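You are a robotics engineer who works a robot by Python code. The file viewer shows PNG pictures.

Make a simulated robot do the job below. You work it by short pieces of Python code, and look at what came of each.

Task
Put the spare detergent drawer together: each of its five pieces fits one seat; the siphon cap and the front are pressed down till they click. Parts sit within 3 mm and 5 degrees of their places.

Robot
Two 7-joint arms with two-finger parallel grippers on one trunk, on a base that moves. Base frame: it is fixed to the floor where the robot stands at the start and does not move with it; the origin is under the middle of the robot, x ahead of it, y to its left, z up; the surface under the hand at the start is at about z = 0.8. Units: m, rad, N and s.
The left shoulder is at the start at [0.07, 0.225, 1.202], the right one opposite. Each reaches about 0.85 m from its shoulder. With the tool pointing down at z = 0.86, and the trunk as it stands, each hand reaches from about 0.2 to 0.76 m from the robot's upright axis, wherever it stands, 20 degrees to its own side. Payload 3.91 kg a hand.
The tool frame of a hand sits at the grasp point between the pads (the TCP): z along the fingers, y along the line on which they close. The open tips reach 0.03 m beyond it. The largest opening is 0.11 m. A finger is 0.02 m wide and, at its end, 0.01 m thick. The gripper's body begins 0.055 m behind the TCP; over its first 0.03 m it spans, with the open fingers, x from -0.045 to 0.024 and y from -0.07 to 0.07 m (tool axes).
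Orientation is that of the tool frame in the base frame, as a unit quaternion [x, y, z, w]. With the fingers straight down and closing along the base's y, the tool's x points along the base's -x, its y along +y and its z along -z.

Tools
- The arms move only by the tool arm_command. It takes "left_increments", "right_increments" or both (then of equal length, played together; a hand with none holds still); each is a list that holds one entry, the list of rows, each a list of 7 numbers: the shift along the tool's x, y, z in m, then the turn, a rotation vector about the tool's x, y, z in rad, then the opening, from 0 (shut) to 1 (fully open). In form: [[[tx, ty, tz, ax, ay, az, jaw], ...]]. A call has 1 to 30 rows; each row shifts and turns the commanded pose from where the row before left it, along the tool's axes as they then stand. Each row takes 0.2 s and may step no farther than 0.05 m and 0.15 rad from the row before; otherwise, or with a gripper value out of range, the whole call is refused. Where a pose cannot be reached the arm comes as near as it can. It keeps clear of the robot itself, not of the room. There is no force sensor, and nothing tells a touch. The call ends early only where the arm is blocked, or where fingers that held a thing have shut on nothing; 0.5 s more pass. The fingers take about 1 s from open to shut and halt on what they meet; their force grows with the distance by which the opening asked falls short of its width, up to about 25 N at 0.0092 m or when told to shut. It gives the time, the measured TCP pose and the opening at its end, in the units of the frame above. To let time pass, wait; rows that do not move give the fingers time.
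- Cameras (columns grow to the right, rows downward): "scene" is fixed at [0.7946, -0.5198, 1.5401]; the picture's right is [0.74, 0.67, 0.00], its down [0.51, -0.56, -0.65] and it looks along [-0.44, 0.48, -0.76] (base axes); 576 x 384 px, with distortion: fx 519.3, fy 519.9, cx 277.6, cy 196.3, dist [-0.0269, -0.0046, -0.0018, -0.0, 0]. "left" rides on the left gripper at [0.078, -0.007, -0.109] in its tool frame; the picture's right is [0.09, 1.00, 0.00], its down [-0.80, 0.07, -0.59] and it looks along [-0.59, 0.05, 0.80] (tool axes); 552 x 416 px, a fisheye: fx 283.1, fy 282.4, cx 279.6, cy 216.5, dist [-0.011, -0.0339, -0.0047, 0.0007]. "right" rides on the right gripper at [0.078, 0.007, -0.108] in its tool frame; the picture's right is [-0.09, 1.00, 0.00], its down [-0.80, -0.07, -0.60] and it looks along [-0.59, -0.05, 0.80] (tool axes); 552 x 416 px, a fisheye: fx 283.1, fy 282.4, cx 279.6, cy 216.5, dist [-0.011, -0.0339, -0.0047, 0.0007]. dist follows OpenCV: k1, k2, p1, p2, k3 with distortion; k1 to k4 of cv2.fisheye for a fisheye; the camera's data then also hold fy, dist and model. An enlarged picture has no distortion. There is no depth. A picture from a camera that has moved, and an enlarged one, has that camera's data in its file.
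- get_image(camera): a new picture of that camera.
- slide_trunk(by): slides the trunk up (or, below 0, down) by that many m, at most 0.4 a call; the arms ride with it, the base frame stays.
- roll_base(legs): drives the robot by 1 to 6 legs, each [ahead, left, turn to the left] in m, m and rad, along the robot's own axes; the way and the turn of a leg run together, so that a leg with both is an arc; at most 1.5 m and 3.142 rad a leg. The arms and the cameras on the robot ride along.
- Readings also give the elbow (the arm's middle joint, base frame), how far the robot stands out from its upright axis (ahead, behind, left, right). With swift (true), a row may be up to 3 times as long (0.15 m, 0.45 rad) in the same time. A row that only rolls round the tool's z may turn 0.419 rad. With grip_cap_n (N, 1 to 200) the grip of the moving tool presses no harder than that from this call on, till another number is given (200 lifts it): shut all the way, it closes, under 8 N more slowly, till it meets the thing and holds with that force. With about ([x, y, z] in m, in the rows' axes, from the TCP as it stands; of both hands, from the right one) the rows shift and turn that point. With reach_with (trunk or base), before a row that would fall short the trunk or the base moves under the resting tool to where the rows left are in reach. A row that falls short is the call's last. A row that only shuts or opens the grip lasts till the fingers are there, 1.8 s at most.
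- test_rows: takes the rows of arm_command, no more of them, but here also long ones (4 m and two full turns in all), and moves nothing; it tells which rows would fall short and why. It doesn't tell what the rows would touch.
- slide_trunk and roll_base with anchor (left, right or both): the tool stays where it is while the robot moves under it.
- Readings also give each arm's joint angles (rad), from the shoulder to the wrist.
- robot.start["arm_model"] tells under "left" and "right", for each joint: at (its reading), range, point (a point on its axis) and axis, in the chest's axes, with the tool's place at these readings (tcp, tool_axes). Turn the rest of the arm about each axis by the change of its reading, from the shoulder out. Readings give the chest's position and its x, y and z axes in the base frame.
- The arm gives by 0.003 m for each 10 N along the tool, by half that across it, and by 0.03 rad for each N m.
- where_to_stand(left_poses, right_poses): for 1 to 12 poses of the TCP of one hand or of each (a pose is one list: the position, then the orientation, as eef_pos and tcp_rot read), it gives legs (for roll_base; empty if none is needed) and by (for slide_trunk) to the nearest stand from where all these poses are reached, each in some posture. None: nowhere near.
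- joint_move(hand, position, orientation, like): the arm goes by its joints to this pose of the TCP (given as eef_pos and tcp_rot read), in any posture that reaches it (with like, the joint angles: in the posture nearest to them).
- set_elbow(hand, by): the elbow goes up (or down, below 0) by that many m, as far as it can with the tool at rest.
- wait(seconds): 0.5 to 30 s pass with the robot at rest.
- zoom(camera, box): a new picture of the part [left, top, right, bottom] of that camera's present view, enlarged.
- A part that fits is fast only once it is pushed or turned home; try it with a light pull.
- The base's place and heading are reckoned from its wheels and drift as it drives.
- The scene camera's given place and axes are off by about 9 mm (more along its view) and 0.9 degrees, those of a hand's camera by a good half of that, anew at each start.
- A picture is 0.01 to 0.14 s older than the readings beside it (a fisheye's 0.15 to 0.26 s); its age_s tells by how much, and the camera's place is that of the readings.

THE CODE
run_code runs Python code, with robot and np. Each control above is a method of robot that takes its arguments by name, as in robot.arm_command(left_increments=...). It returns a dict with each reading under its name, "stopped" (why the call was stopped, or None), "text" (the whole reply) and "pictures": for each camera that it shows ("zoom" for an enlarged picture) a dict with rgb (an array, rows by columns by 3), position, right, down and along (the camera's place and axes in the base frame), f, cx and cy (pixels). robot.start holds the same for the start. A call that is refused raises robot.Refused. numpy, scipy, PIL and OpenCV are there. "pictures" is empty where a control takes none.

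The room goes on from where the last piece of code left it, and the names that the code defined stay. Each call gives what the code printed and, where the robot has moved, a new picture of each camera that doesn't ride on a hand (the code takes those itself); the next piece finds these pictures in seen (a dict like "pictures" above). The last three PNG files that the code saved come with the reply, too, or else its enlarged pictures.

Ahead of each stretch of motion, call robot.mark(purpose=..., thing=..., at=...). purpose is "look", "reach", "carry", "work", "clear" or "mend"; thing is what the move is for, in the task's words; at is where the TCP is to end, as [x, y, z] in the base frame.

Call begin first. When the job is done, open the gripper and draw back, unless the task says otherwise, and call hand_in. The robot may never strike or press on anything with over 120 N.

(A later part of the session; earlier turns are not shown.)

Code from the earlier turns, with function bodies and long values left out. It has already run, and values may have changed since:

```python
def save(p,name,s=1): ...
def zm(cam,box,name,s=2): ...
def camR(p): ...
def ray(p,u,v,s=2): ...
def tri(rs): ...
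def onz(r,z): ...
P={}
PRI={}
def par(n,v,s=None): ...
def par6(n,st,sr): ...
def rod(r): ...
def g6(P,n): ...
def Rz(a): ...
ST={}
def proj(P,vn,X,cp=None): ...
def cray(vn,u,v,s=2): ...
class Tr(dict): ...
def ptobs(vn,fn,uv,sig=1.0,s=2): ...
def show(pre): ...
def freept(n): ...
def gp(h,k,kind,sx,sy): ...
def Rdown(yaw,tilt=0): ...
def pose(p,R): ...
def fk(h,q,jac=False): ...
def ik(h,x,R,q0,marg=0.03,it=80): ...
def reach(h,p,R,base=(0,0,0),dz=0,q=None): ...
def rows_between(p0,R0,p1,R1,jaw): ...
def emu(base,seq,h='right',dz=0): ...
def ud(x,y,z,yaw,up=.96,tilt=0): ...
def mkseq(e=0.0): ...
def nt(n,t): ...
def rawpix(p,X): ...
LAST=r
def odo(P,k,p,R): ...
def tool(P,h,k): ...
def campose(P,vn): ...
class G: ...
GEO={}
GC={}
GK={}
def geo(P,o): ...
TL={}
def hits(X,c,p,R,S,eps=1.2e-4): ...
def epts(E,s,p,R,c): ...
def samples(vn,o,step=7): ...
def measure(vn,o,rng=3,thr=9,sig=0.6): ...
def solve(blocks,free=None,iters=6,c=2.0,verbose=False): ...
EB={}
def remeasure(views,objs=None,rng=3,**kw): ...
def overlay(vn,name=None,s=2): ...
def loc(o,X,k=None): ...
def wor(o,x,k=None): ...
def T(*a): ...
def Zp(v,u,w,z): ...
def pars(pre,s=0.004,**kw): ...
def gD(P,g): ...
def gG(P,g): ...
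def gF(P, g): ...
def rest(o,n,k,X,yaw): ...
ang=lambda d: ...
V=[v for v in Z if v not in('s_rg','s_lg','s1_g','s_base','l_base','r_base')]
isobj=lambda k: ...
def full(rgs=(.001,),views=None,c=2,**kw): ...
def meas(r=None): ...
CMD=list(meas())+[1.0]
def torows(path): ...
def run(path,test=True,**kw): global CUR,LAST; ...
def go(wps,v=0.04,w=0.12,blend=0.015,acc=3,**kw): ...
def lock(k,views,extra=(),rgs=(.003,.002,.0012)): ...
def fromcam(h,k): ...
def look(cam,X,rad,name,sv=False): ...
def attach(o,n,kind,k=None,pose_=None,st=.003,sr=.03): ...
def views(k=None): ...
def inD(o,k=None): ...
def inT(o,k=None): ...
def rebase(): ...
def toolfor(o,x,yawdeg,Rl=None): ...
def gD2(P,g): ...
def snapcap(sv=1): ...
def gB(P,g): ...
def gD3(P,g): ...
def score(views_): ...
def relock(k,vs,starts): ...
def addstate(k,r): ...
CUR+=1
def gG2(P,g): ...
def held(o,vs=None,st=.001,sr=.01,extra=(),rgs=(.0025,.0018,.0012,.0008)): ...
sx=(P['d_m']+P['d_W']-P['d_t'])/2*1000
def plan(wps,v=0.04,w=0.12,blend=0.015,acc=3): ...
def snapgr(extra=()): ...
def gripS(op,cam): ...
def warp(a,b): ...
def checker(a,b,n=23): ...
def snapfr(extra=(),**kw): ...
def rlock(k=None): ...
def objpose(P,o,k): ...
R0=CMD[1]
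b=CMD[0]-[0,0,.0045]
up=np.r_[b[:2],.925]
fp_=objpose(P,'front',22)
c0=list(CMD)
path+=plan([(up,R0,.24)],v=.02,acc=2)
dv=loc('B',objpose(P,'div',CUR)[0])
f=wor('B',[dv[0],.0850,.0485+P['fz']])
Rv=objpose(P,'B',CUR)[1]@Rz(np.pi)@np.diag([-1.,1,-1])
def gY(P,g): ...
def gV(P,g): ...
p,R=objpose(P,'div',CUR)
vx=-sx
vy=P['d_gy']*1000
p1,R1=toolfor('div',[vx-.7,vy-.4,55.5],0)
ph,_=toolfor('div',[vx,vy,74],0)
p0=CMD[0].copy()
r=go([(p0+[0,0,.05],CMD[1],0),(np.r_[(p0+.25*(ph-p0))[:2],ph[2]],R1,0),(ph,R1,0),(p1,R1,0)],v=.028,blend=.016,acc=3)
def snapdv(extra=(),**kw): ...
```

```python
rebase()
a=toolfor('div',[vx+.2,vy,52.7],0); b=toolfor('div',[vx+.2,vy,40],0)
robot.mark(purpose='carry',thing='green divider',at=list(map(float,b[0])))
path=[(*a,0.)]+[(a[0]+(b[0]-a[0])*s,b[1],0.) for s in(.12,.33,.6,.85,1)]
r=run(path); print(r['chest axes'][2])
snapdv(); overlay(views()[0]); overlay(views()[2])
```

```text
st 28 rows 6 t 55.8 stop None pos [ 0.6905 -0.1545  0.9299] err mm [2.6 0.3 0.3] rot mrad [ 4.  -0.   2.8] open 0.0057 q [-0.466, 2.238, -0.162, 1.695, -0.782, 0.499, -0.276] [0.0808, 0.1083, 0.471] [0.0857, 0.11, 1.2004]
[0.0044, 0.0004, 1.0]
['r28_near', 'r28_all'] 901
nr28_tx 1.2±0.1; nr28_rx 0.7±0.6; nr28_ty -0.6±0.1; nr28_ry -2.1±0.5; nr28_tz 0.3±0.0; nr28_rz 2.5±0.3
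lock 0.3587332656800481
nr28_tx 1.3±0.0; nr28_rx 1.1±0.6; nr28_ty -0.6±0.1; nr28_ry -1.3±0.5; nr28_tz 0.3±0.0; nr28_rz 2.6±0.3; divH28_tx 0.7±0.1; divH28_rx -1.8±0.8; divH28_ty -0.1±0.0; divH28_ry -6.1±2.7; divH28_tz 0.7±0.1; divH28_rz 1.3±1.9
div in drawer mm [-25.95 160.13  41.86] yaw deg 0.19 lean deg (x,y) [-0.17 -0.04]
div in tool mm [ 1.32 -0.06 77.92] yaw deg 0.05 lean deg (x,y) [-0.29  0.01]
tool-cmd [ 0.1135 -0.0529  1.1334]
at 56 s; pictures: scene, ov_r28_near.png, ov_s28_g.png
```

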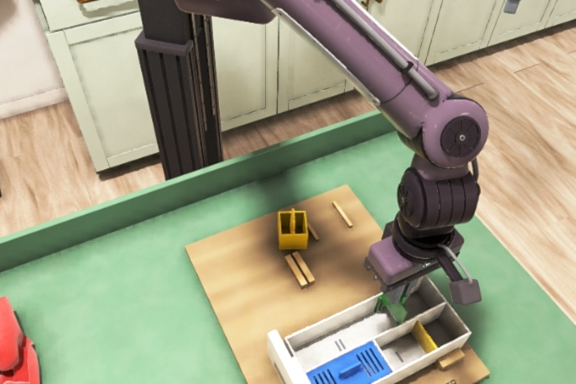

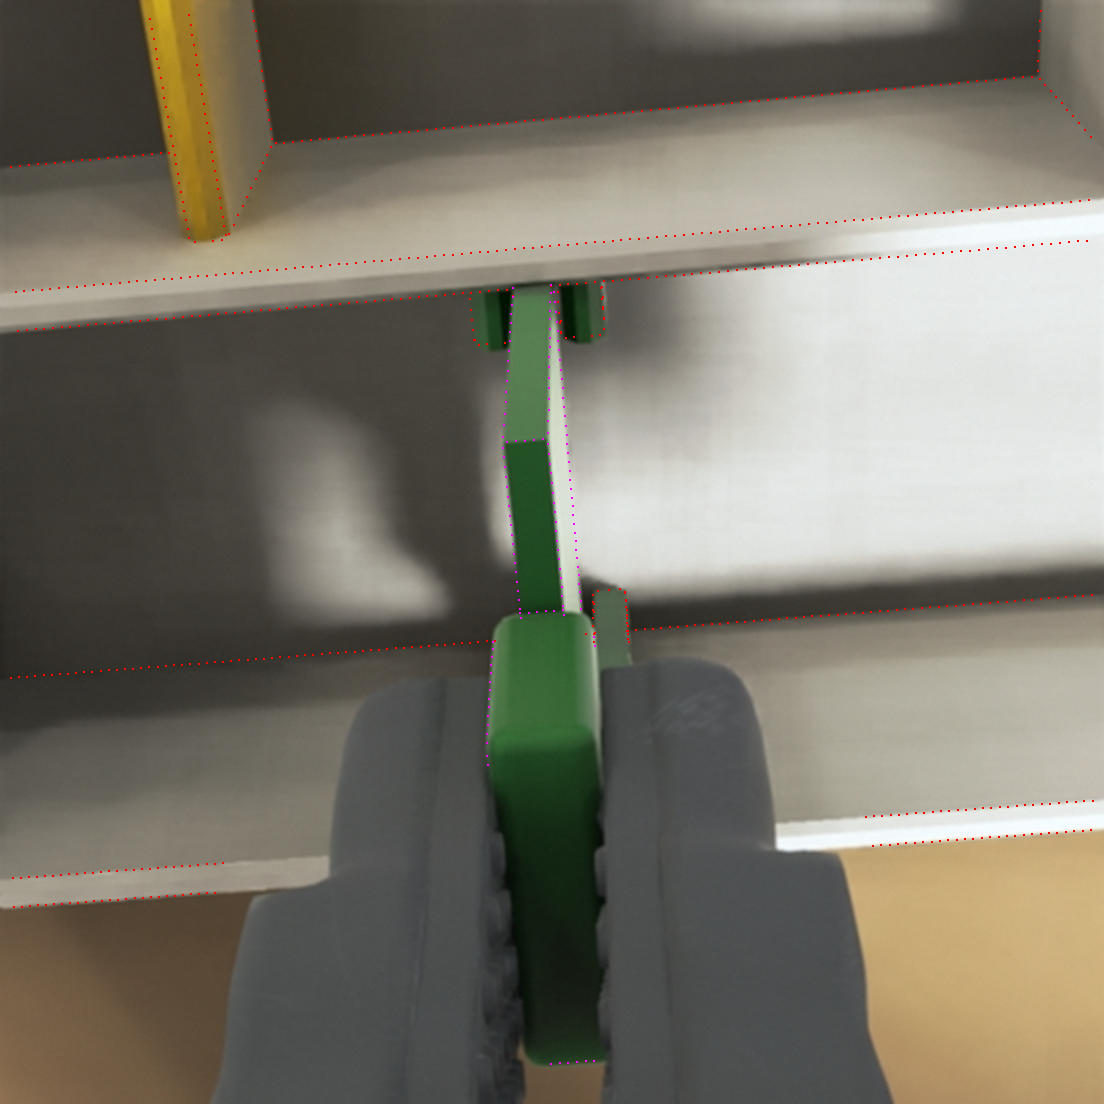

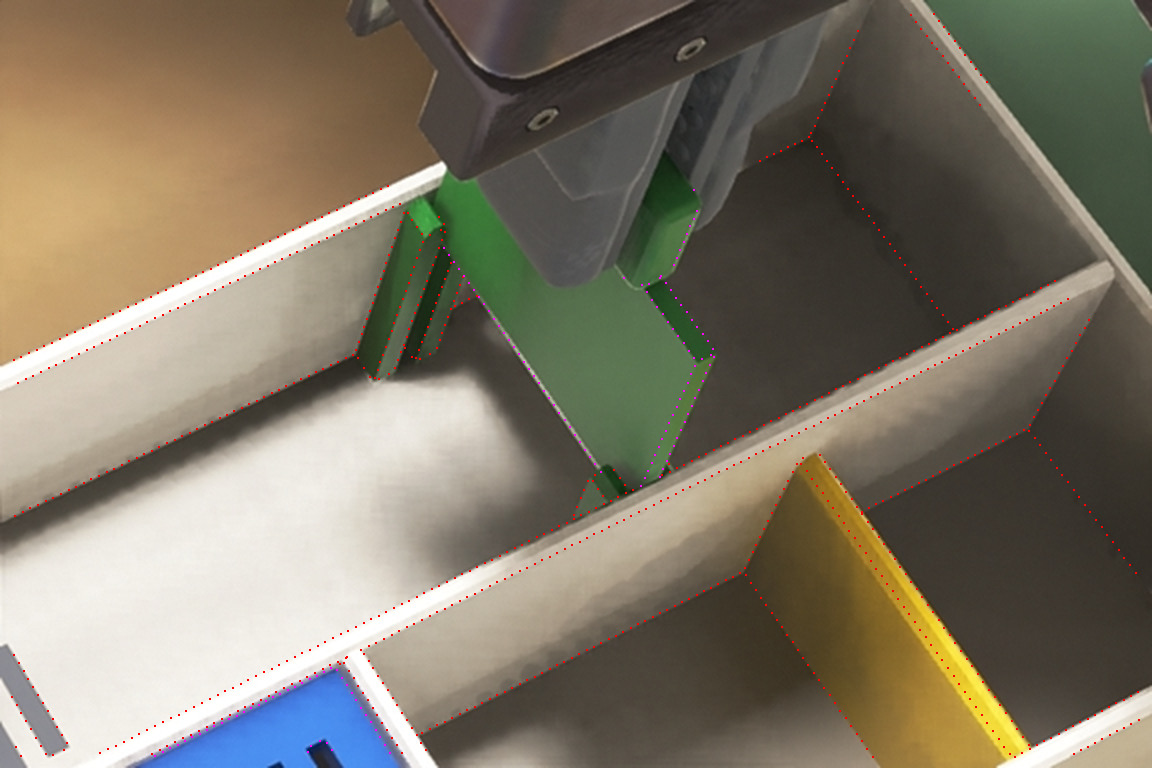

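```python
rebase(); Q=objpose(P,'D',CUR)[1]; b=CMD[0]+Q@np.array([-.0004,0,-.0382])
robot.mark(purpose='carry',thing='green divider',at=list(map(float,b)))
r=go([(b,CMD[1],0.)],v=.008,acc=3); print(r['chest axes'][2])
snapdv(); overlay(views()[0]); overlay(views()[2])
```

```text
st 29 rows 7 t 57.6 stop None pos [ 0.6876 -0.1534  0.8929] err mm [-0.   1.3  0.3] rot mrad [-1.8 -3.6  0.8] open 0.0057 q [-0.583, 2.201, -0.119, 1.672, -0.73, 0.436, -0.262] [0.0808, 0.1083, 0.471] [0.0855, 0.1101, 1.2005]
[0.0042, 0.0005, 1.0]
['r29_near', 'r29_all'] 785
nr29_tx 0.4±0.0; nr29_rx -1.2±0.9; nr29_ty -1.5±0.1; nr29_ry -1.2±0.7; nr29_tz 0.6±0.1; nr29_rz -0.7±0.4
lock 0.3646379139687356
nr29_tx 0.4±0.0; nr29_rx -1.3±0.7; nr29_ty -1.4±0.0; nr29_ry -1.4±0.5; nr29_tz 0.6±0.0; nr29_rz -0.8±0.3; divH29_tx 0.1±0.2; divH29_rx -1.0±1.2; divH29_ty -0.0±0.0; divH29_ry -0.7±3.8; divH29_tz 0.4±0.1; divH29_rz -1.2±2.8
div in drawer mm [-26.   160.07   4.39] yaw deg 0.09 lean deg (x,y) [-0.38  0.15]
div in tool mm [ 1.39 -0.04 77.48] yaw deg 0.12 lean deg (x,y) [-0.33 -0.05]
tool-cmd [0.1081 0.1092 0.293 ]
at 58 s; pictures: scene, ov_r29_near.png, ov_s29_g.png
```

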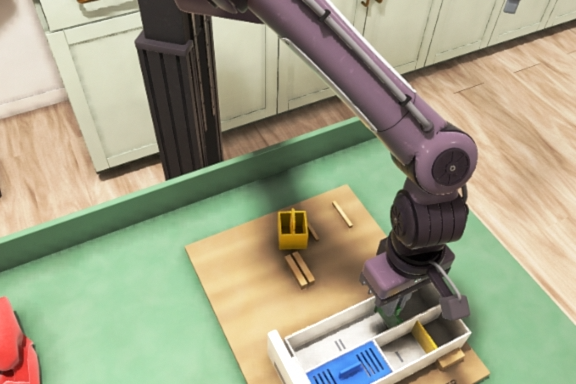

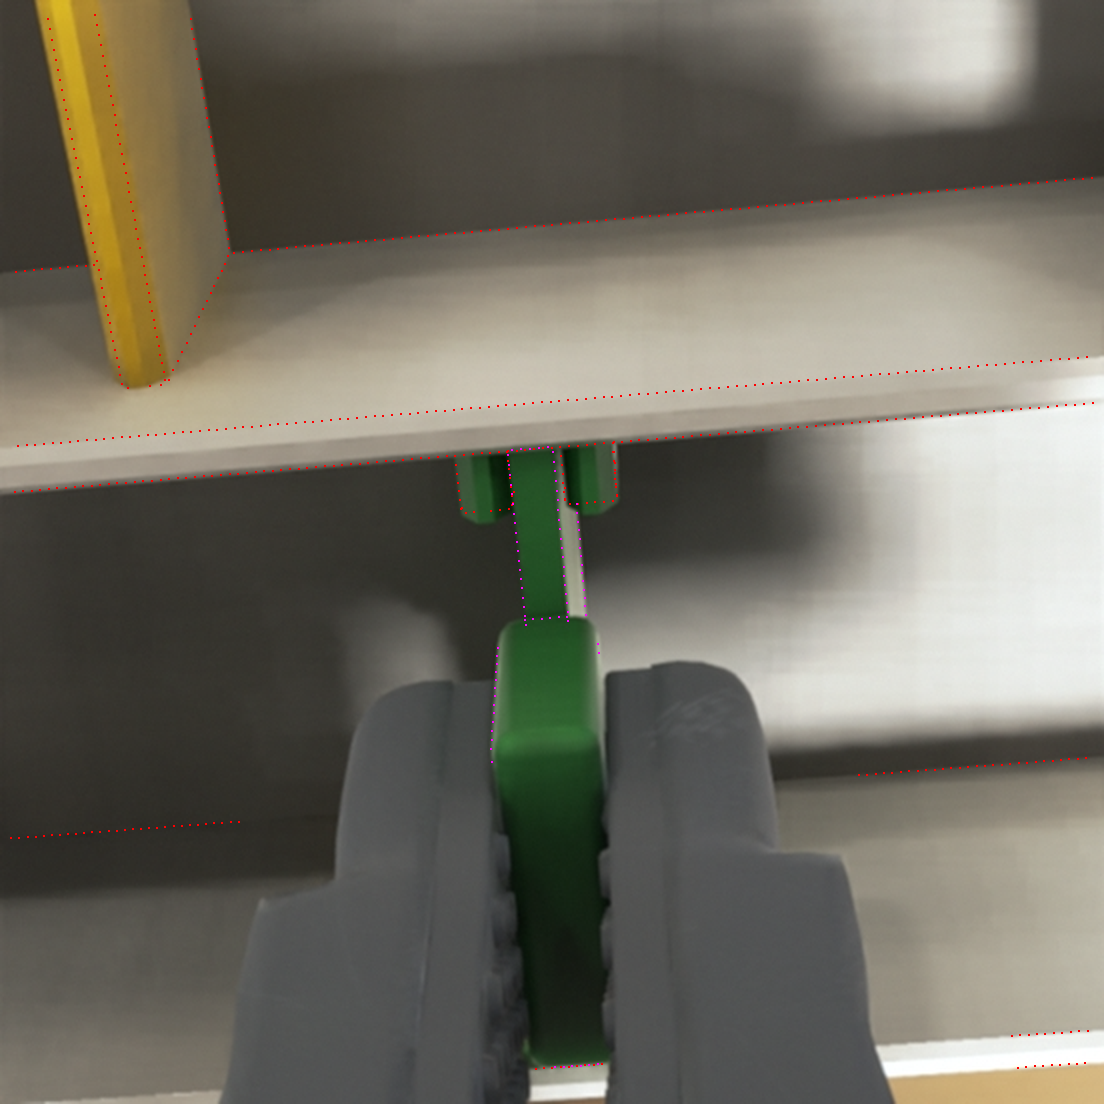

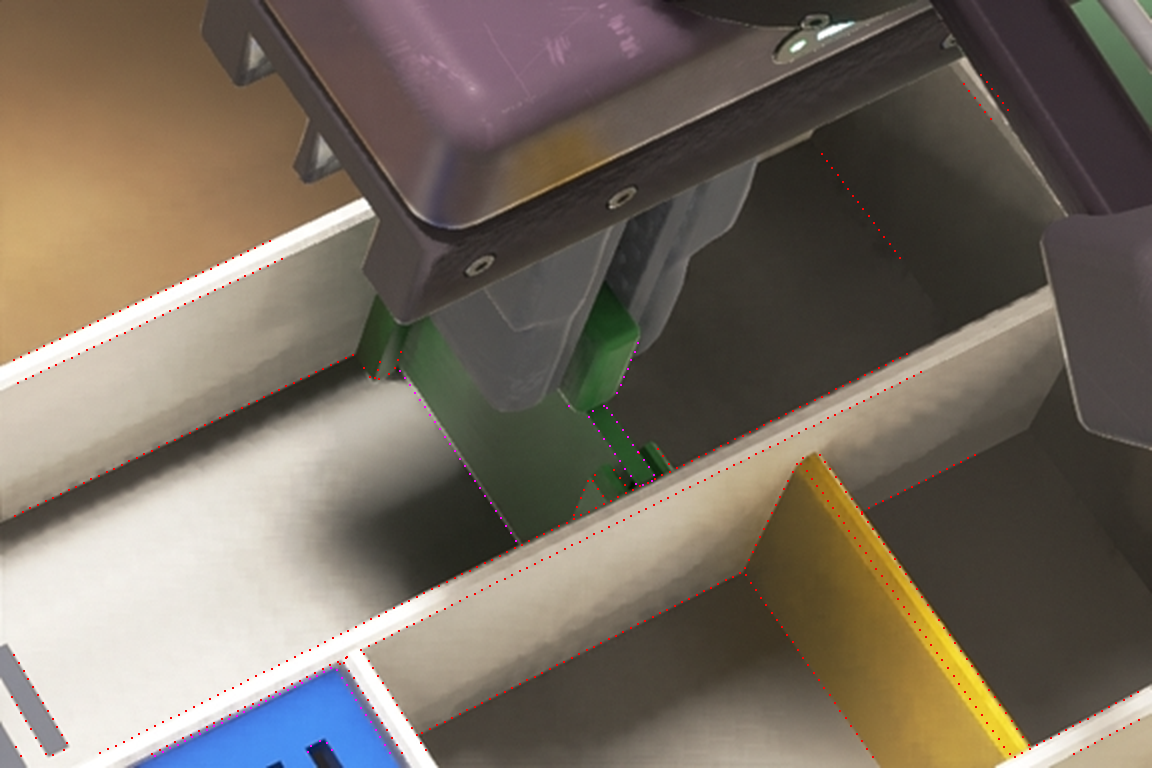

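```python
rebase(); R0=CMD[1]; up=np.r_[CMD[0][:2],.924]; dp_=objpose(P,'div',CUR)
robot.mark(purpose='clear',thing='green divider',at=list(map(float,up)))
c0=list(CMD); path=[(c0[0],R0,.19)]; CMD[:]=path[-1]; path+=plan([(up,R0,.19)],v=.02,acc=2); CMD[:]=c0
SETTLE=False; r=run(path); SETTLE=True
par('D4_x',P['D3_x'],.002);par('D4_y',P['D3_y'],.002);par('D4_yaw',P['D3_yaw'],.01); TL['D'].append((CUR,'rest','D4'))
attach('div','dvS','seat',pose_=dp_,st=.002,sr=.02)
f=wor('cup',[0,0,.0465+P['fz']])+[.001,0,0]; Rv=objpose(P,'cup',CUR)[1]@Rz(np.pi)@np.diag([-1.,1,-1]); print(f)
robot.mark(purpose='reach',thing='yellow cup',at=list(map(float,f)))
r=go([(CMD[0]+[-.025,.003,.011],R0,.19),(np.r_[f[:2],.93],Rv,.19),(f,Rv,.19)],v=.032,blend=.02)
look('right',wor('cup',[.005,0,.035]),.045,'near'); look('right',wor('B',[-.15,.13,.02]),.09,'all'); look('scene',wor('cup',[0,0,.04]),.052,'g'); look('scene',wor('D',[0,.17,.04]),.06,'back')
rlock(); lock(CUR,views(),('dvS','D4'),rgs=(.0012,.001,.0008)); inD('div'); inT('cup'); print('tool-cmd',(tool(P,'right',CUR)[0]-CMD[0])*1000)
for i in(0,3): overlay(views()[i])
```

```text
st 30 rows 4 t 59.1 stop None pos [ 0.6884 -0.1534  0.9229] err mm [ 0.7  1.2 -1.1] rot mrad [ 1.5 -1.8  1.3] open 0.0209 q [-0.483, 2.225, -0.154, 1.695, -0.778, 0.482, -0.274] [0.0808, 0.1083, 0.471] [0.0855, 0.1101, 1.2004]
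[ 0.4798 -0.13    0.8877]
st 31 rows 10 t 62.1 stop None pos [ 0.4812 -0.129   0.8876] err mm [ 1.4  1.  -0.1] rot mrad [3.2 2.9 0.5] open 0.0209 q [0.11, 2.171, -0.733, 2.414, -0.749, 0.026, 0.284] [0.0808, 0.1083, 0.471] [0.0839, 0.109, 1.2017]
['r31_near', 'r31_all'] 503
nr31_tx -1.4±0.0; nr31_rx -1.3±0.5; nr31_ty 0.8±0.0; nr31_ry -1.0±0.3; nr31_tz -0.1±0.0; nr31_rz 1.2±0.3
lock 0.28455249359267826
D4_x 654.3±0.1; D4_y -313.5±0.0; D4_yaw -377.4±0.4; dvS_tx -0.8±0.4; dvS_rx 10.4±1.8; dvS_ty 0.6±0.1; dvS_ry 4.9±7.9; dvS_tz -0.2±0.1; dvS_rz -2.1±4.1; nr31_tx -1.4±0.0; nr31_rx -1.0±0.5; nr31_ty 0.8±0.0; nr31_ry -1.1±0.3; nr31_tz -0.1±0.1; nr31_rz 1.2±0.3
div in drawer mm [-26.79 160.63   4.21] yaw deg -0.02 lean deg (x,y) [-0.1  -0.45]
cup in tool mm [ 0.48  0.22 76.04] yaw deg 0.02 lean deg (x,y) [-0.17  0.17]
tool-cmd [-0.85    0.4952 -0.7024]
at 62 s; pictures: scene, ov_r31_near.png, ov_s31_back.png
```

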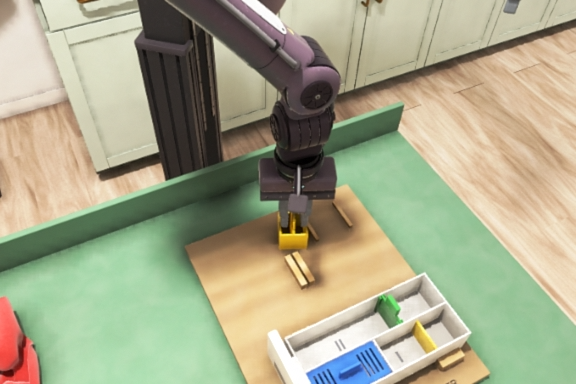

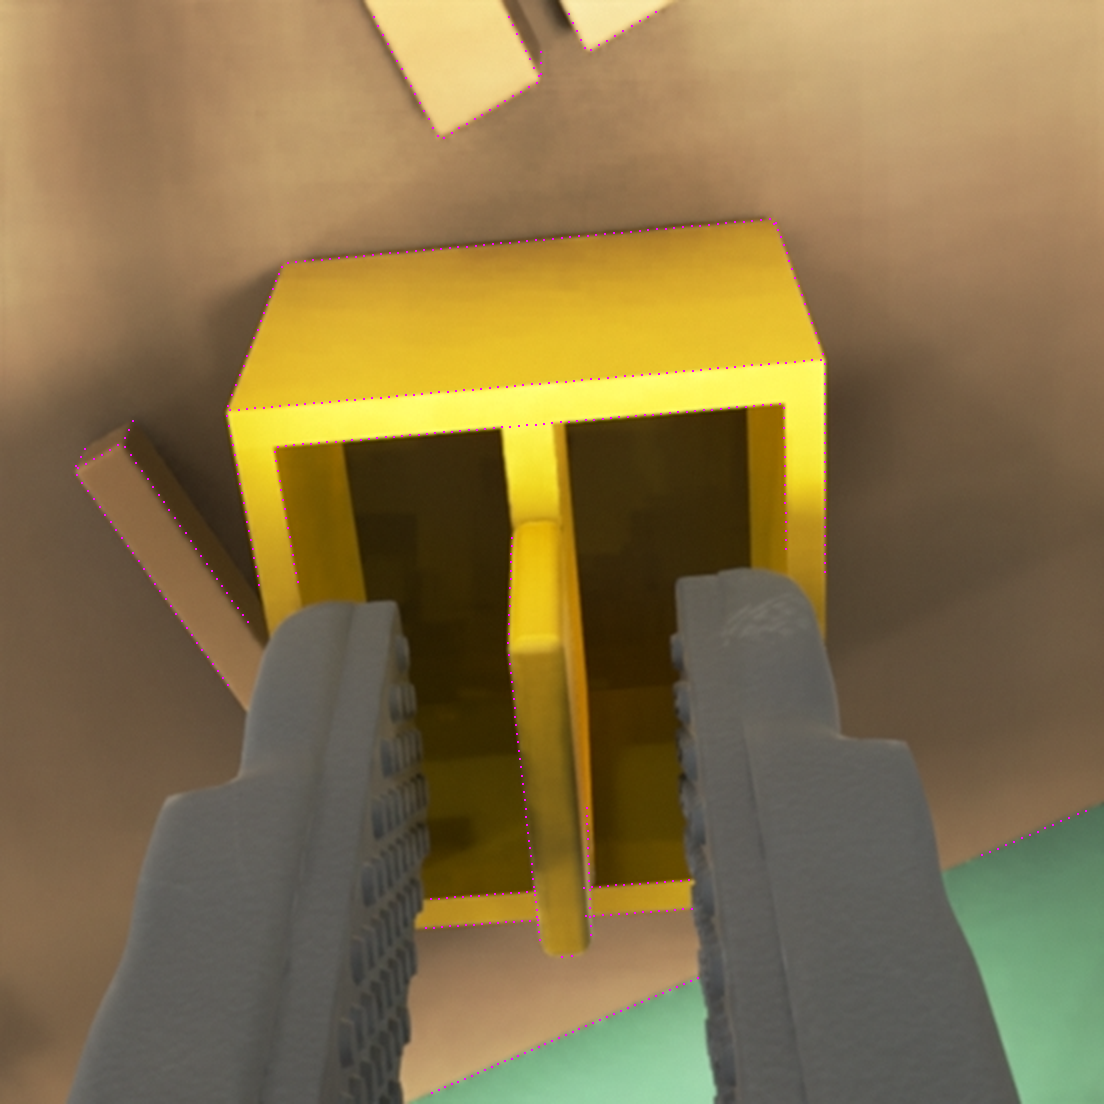

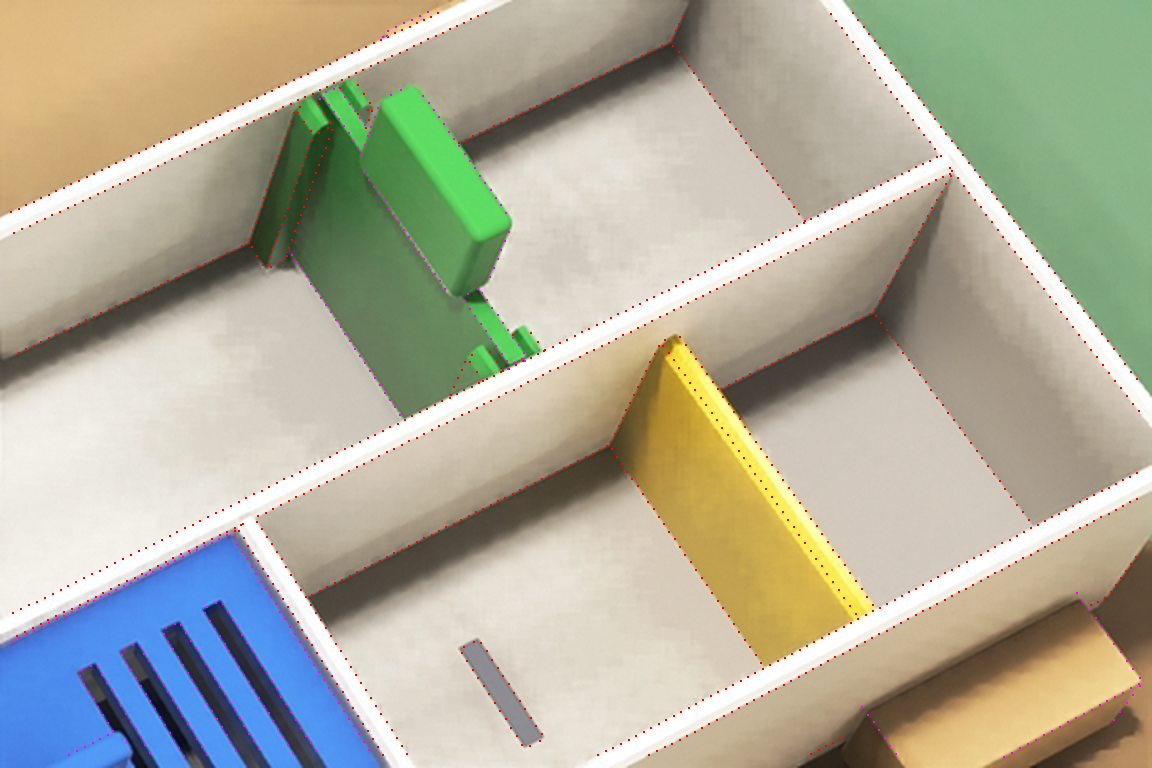

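```python
robot.mark(purpose='reach',thing='yellow cup',at=list(map(float,CMD[0])))
r=run([(CMD[0],CMD[1],0.)])
look('right',wor('cup',[.005,0,.035]),.045,'near'); look('right',wor('B',[-.15,.13,.02]),.09,'all'); look('scene',wor('cup',[0,0,.04]),.052,'g')
rlock(); held('cup',rgs=(.0015,.001,.0008)); inD('cup',CUR-1); kc=CUR
assert .002<r['right_opening']<.005
rebase(); cy=213.4
p1,R1=toolfor('cup',[sx,cy,57],0); ph,_=toolfor('cup',[sx,cy,90],0)
robot.mark(purpose='carry',thing='yellow cup',at=list(map(float,p1)))
p0=CMD[0].copy()
r=go([(p0+[0,0,.05],CMD[1],0),(np.r_[(p0+.3*(ph-p0))[:2],ph[2]],Rz(.15)@CMD[1],0),(ph,R1,0),(p1,R1,0)],v=.034,blend=.02,acc=4)
def snapcup(extra=(),**kw):
    look('right',wor('cup',[.008,0,.025]),.048,'near'); look('right',wor('D',[.04,.18,.04]),.085,'all'); look('scene',wor('D',[.025,.2,.05]),.06,'g'); rlock(); held('cup',extra=extra,rgs=(.0012,.001,.0008),st=.0004,sr=.005,**kw)
if r:
    snapcup(('D4',)); print(full((.0007,),views()+views(kc)+views(kc-1))); inD('cup');inT('cup');inT('cup',kc);inD('cup',kc); show(('D4','d_k','d_L','d_t'))
    for v in views(): overlay(v)
```

```text
st 32 rows 1 t 62.9 stop None pos [ 0.4812 -0.1291  0.8876] err mm [ 1.4  0.9 -0.1] rot mrad [4.  4.8 0.5] open 0.003 q [0.11, 2.171, -0.733, 2.412, -0.75, 0.028, 0.283] [0.0808, 0.1083, 0.471] [0.084, 0.109, 1.2016]
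['r32_near', 'r32_all'] 260
nr32_tx 1.1±0.0; nr32_rx -5.5±0.6; nr32_ty 2.5±0.0; nr32_ry 0.5±0.3; nr32_tz -0.7±0.1; nr32_rz -2.1±0.3
lock 0.5103937932485819
nr32_tx 0.4±0.0; nr32_rx -6.1±0.9; nr32_ty 2.4±0.1; nr32_ry -0.3±0.4; nr32_tz -0.2±0.1; nr32_rz -2.9±0.4; cupH32_tx -0.5±0.1; cupH32_rx 32.4±2.0; cupH32_ty 1.7±0.1; cupH32_ry -3.1±1.2; cupH32_tz -1.8±0.2; cupH32_rz -11.6±1.4
cup in drawer mm [-231.13  107.3    -1.3 ] yaw deg -24.40 lean deg (x,y) [-0.98 -1.61]
cup in tool mm [-0.82  1.07 77.39] yaw deg 0.49 lean deg (x,y) [-0.3   2.33]
tool-cmd [ 0.9937  1.9021 -0.67  ]
cup in drawer mm [-230.77  105.99    0.  ] yaw deg -23.69 lean deg (x,y) [-0.  0.]
st 33 rows 14 t 66.9 stop None pos [ 0.7596 -0.122   0.9481] err mm [-0.8 -0.5  2.8] rot mrad [ 8.4 -4.1  7. ] open 0.003 q [-0.777, 2.367, 0.086, 1.381, -0.829, 0.667, -0.293] [0.0808, 0.1083, 0.471] [0.0856, 0.1104, 1.2017]
['r33_near', 'r33_all'] 726
nr33_tx 1.7±0.1; nr33_rx 2.3±0.6; nr33_ty -2.2±0.1; nr33_ry 0.7±0.6; nr33_tz -0.4±0.1; nr33_rz 0.0±0.3
lock 0.409291215585208
D4_x 654.2±0.1; D4_y -313.5±0.0; D4_yaw -377.8±0.4; nr33_tx 2.0±0.1; nr33_rx 2.0±0.6; nr33_ty -2.1±0.1; nr33_ry 2.2±0.6; nr33_tz -0.4±0.1; nr33_rz -0.0±0.4; cupH33_tx 0.4±0.1; cupH33_rx -11.0±3.1; cupH33_ty -0.7±0.1; cupH33_ry -0.5±1.2; cupH33_tz 1.0±0.1; cupH33_rz 3.2±1.5
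cup in drawer mm [ 27.18 212.39  59.54] yaw deg 0.58 lean deg (x,y) [ 0.14 -0.04]
cup in tool mm [-0.4   1.79 76.4 ] yaw deg 0.31 lean deg (x,y) [-0.32  1.71]
tool-cmd [-0.2189 -1.219   1.5702]
0.3454351154393843
cup in drawer mm [ 27.15 212.28  59.43] yaw deg 0.58 lean deg (x,y) [0.12 0.13]
cup in tool mm [-0.4   1.82 76.56] yaw deg 0.28 lean deg (x,y) [-0.3   1.66]
cup in tool mm [-0.82  1.1  77.58] yaw deg 0.51 lean deg (x,y) [-0.28  2.28]
cup in drawer mm [-230.92  107.1    -1.19] yaw deg -24.42 lean deg (x,y) [-0.91 -1.67]
d_L 240.0±0.3; d_t 3.1±0.0; d_ky 185.9±0.2; d_kt 3.5±0.0; d_kh 39.6±0.1; d_kc 2.0±0.1; D4_x 654.2±0.2; D4_y -313.3±0.3; D4_yaw -376.7±0.9
at 67 s; pictures: scene, ov_r33_near.png, ov_r33_all.png, ov_s33_g.png
```

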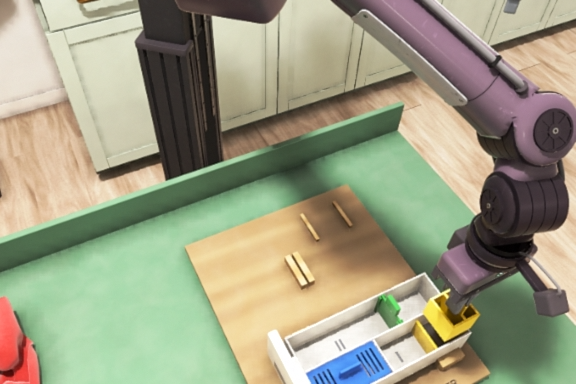

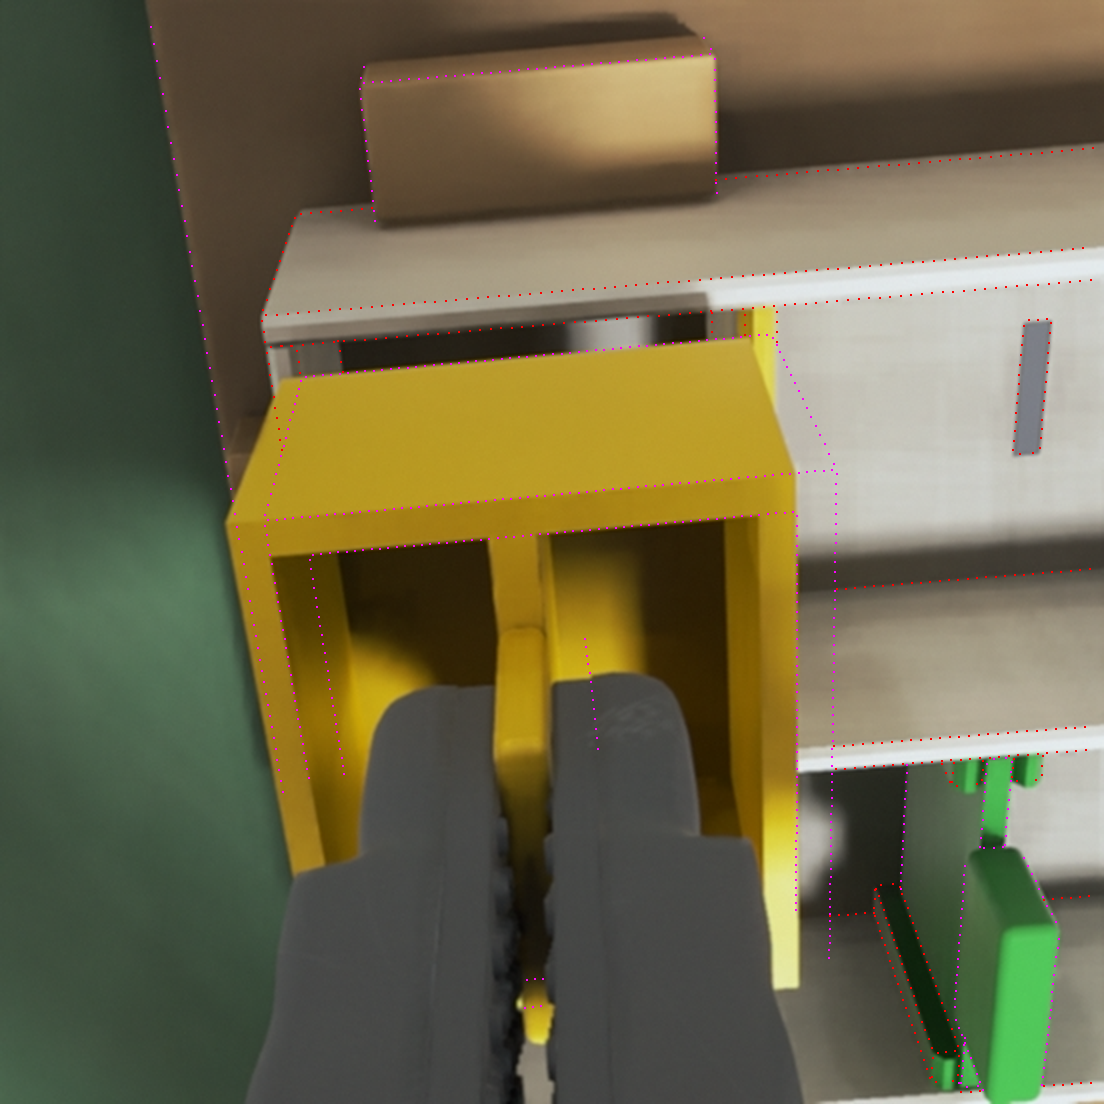

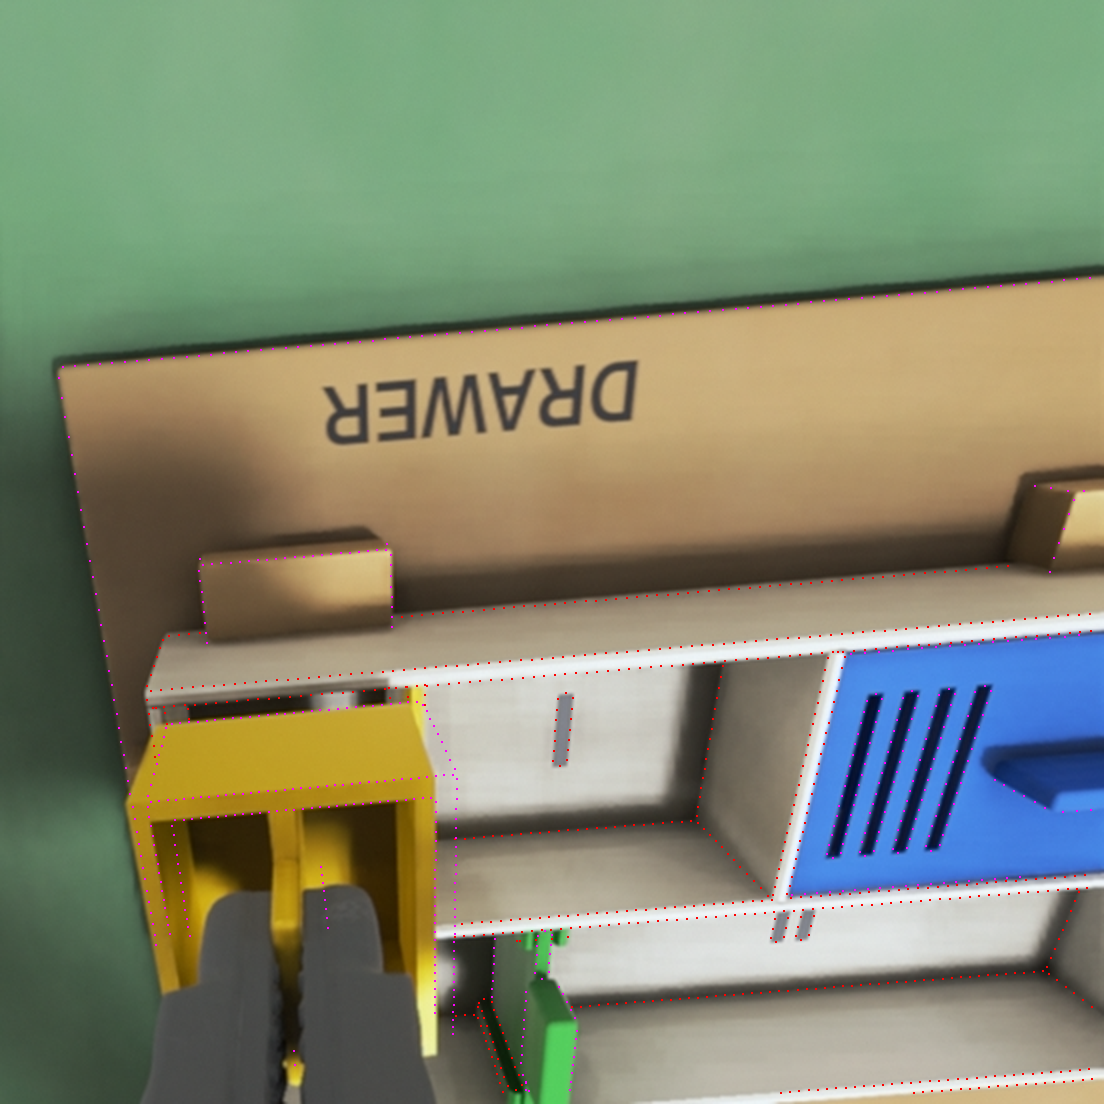

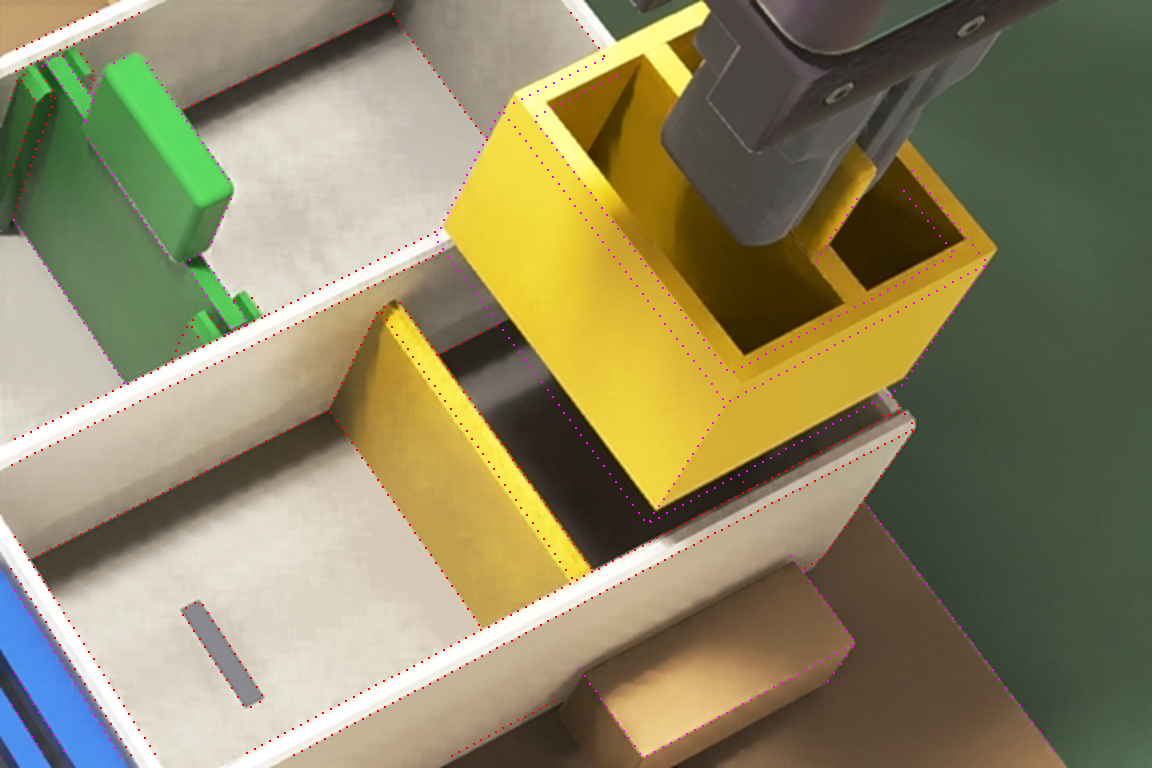

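```python
for v in views(32):
    V.remove(v)
    for o in GEO: EB.pop((v,o),None)
t,T_=tool(P,'right',CUR); attach('cup','cupH33','held',pose_=(t+T_@np.array([.0005,0,.076]),T_@np.diag([1.,-1,-1])))
held('cup',rgs=(.0012,.001,.0008),st=.0005,sr=.005); print(full((.0007,),views())); inD('cup');inT('cup'); show(('D4','d_k','d_L','d_t','y_'))
overlay(views()[0]); overlay(views()[2])
```

```text
lock 0.3464159787673849
nr33_tx 1.5±0.1; nr33_rx 0.2±0.5; nr33_ty -1.8±0.1; nr33_ry 1.1±0.6; nr33_tz -0.7±0.1; nr33_rz 0.3±0.3; cupH33_tx -0.9±0.0; cupH33_rx 0.7±1.1; cupH33_ty 0.1±0.1; cupH33_ry -5.4±1.1; cupH33_tz -0.5±0.1; cupH33_rz 0.7±1.2
cup in drawer mm [ 27.1  214.17  59.45] yaw deg 0.89 lean deg (x,y) [0.03 1.71]
cup in tool mm [-0.39 -0.12 76.49] yaw deg -0.04 lean deg (x,y) [-0.31  0.04]
tool-cmd [-0.6582 -0.898   1.361 ]
0.34195242062534104
cup in drawer mm [ 27.1  214.15  59.49] yaw deg 0.89 lean deg (x,y) [0.02 1.7 ]
cup in tool mm [-0.35 -0.1  76.32] yaw deg -0.03 lean deg (x,y) [-0.31  0.04]
d_L 240.0±0.3; d_t 3.1±0.0; d_ky 185.9±0.2; d_kt 3.7±0.0; d_kh 39.2±0.1; d_kc 2.1±0.1; y_l 24.7±0.0; y_w 23.0±0.0; y_h 42.4±0.1; y_t 3.1±0.0; y_tl 14.1±0.0; y_tw 2.0±0.0; y_th 64.3±0.1; y_r 1.2±0.1; y_b 2.6±0.0; D4_x 654.2±0.2; D4_y -313.3±0.3; D4_yaw -376.9±0.9
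at 67 s; pictures: ov_r33_near.png, ov_s33_g.png
```

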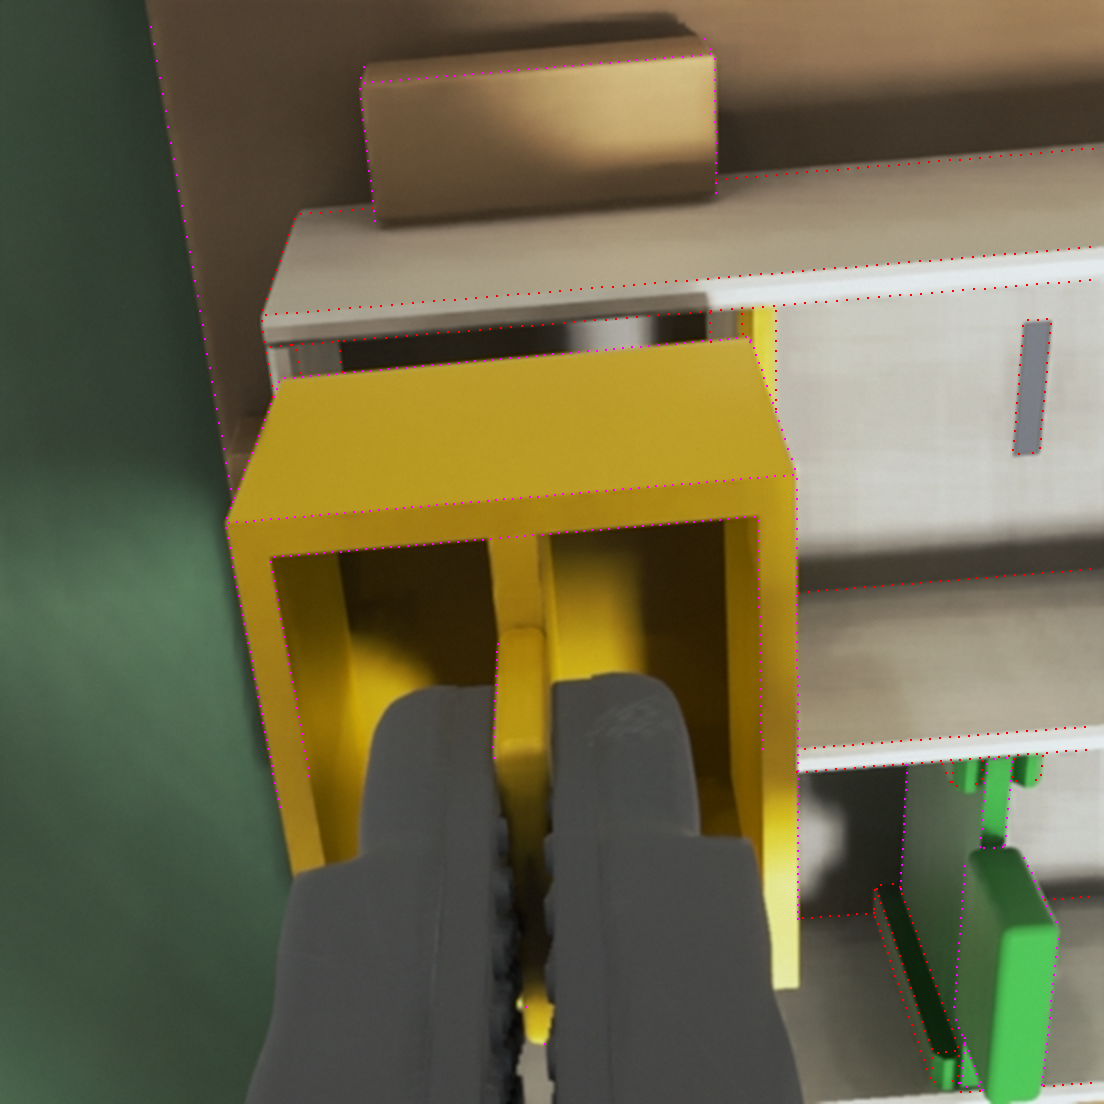

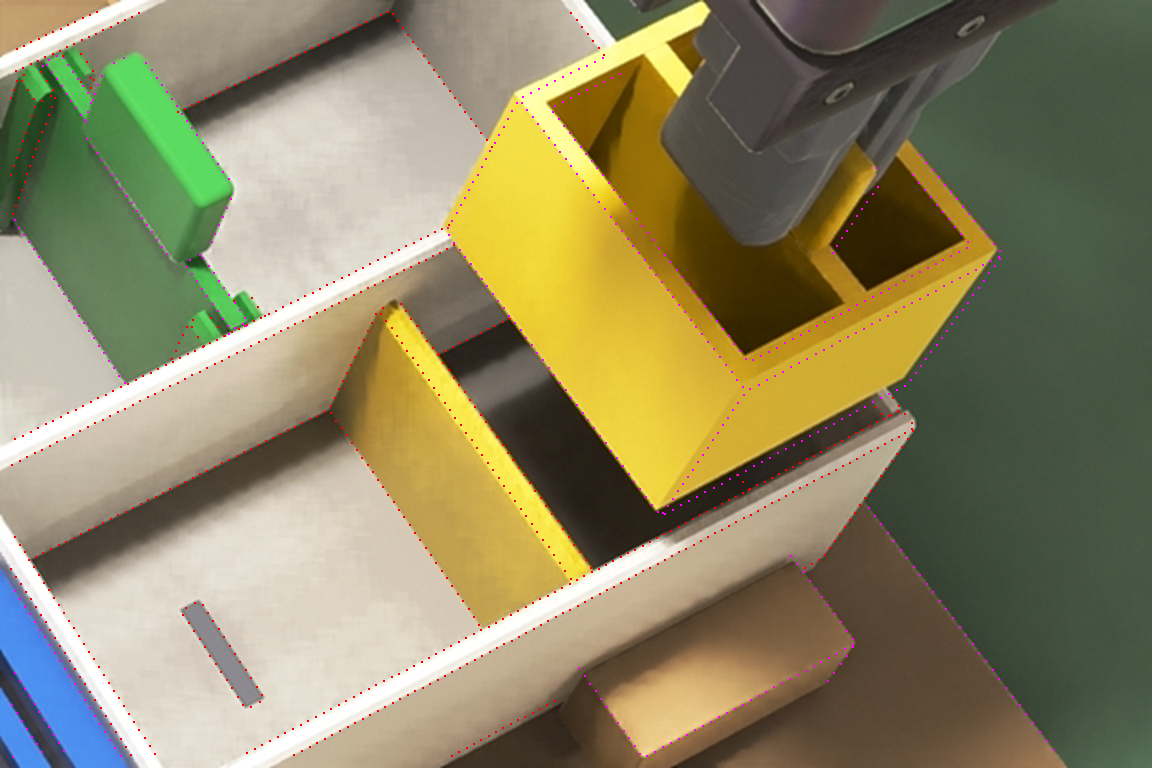

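```python
k0=CUR; CUR+=1; addstate(CUR,LAST); print(ST[CUR]['right'][0]-ST[k0]['right'][0])
for n in list(P):
    if n.startswith('nr%d_'%CUR): P[n]=P[n.replace('nr%d'%CUR,'nr%d'%k0)]
look('right',wor('cup',[.008,0,.025]),.048,'near'); look('right',wor('D',[.04,.18,.04]),.085,'all'); look('scene',wor('D',[.025,.2,.05]),.06,'g'); look('right',wor('D',[.02,.14,.04]),.05,'mid')
held('cup',rgs=(.0015,.0012,.001),st=.0005,sr=.005,extra=('D4',))
checker('s33_g','s34_g',30); overlay(views()[0]); overlay(views()[2])
```

```text
[0. 0. 0.]
lock 0.41111925198139926
D4_x 654.1±0.1; D4_y -313.3±0.0; D4_yaw -376.9±0.4; nr34_tx 0.8±0.1; nr34_rx -1.8±0.4; nr34_ty -1.5±0.1; nr34_ry -3.7±0.4; nr34_tz -0.8±0.1; nr34_rz 1.8±0.4; cupH34_tx -0.2±0.0; cupH34_rx -0.1±1.1; cupH34_ty 0.0±0.0; cupH34_ry 2.0±1.2; cupH34_tz 0.0±0.1; cupH34_rz -1.7±1.1
cup in drawer mm [ 26.59 214.18  59.34] yaw deg 0.87 lean deg (x,y) [-0.16  1.72]
cup in tool mm [-0.53 -0.13 76.29] yaw deg 0.07 lean deg (x,y) [-0.19  0.04]
tool-cmd [-1.3712 -0.5788  1.1937]
at 67 s; pictures: chk.png, ov_r34_near.png, ov_s34_g.png
```

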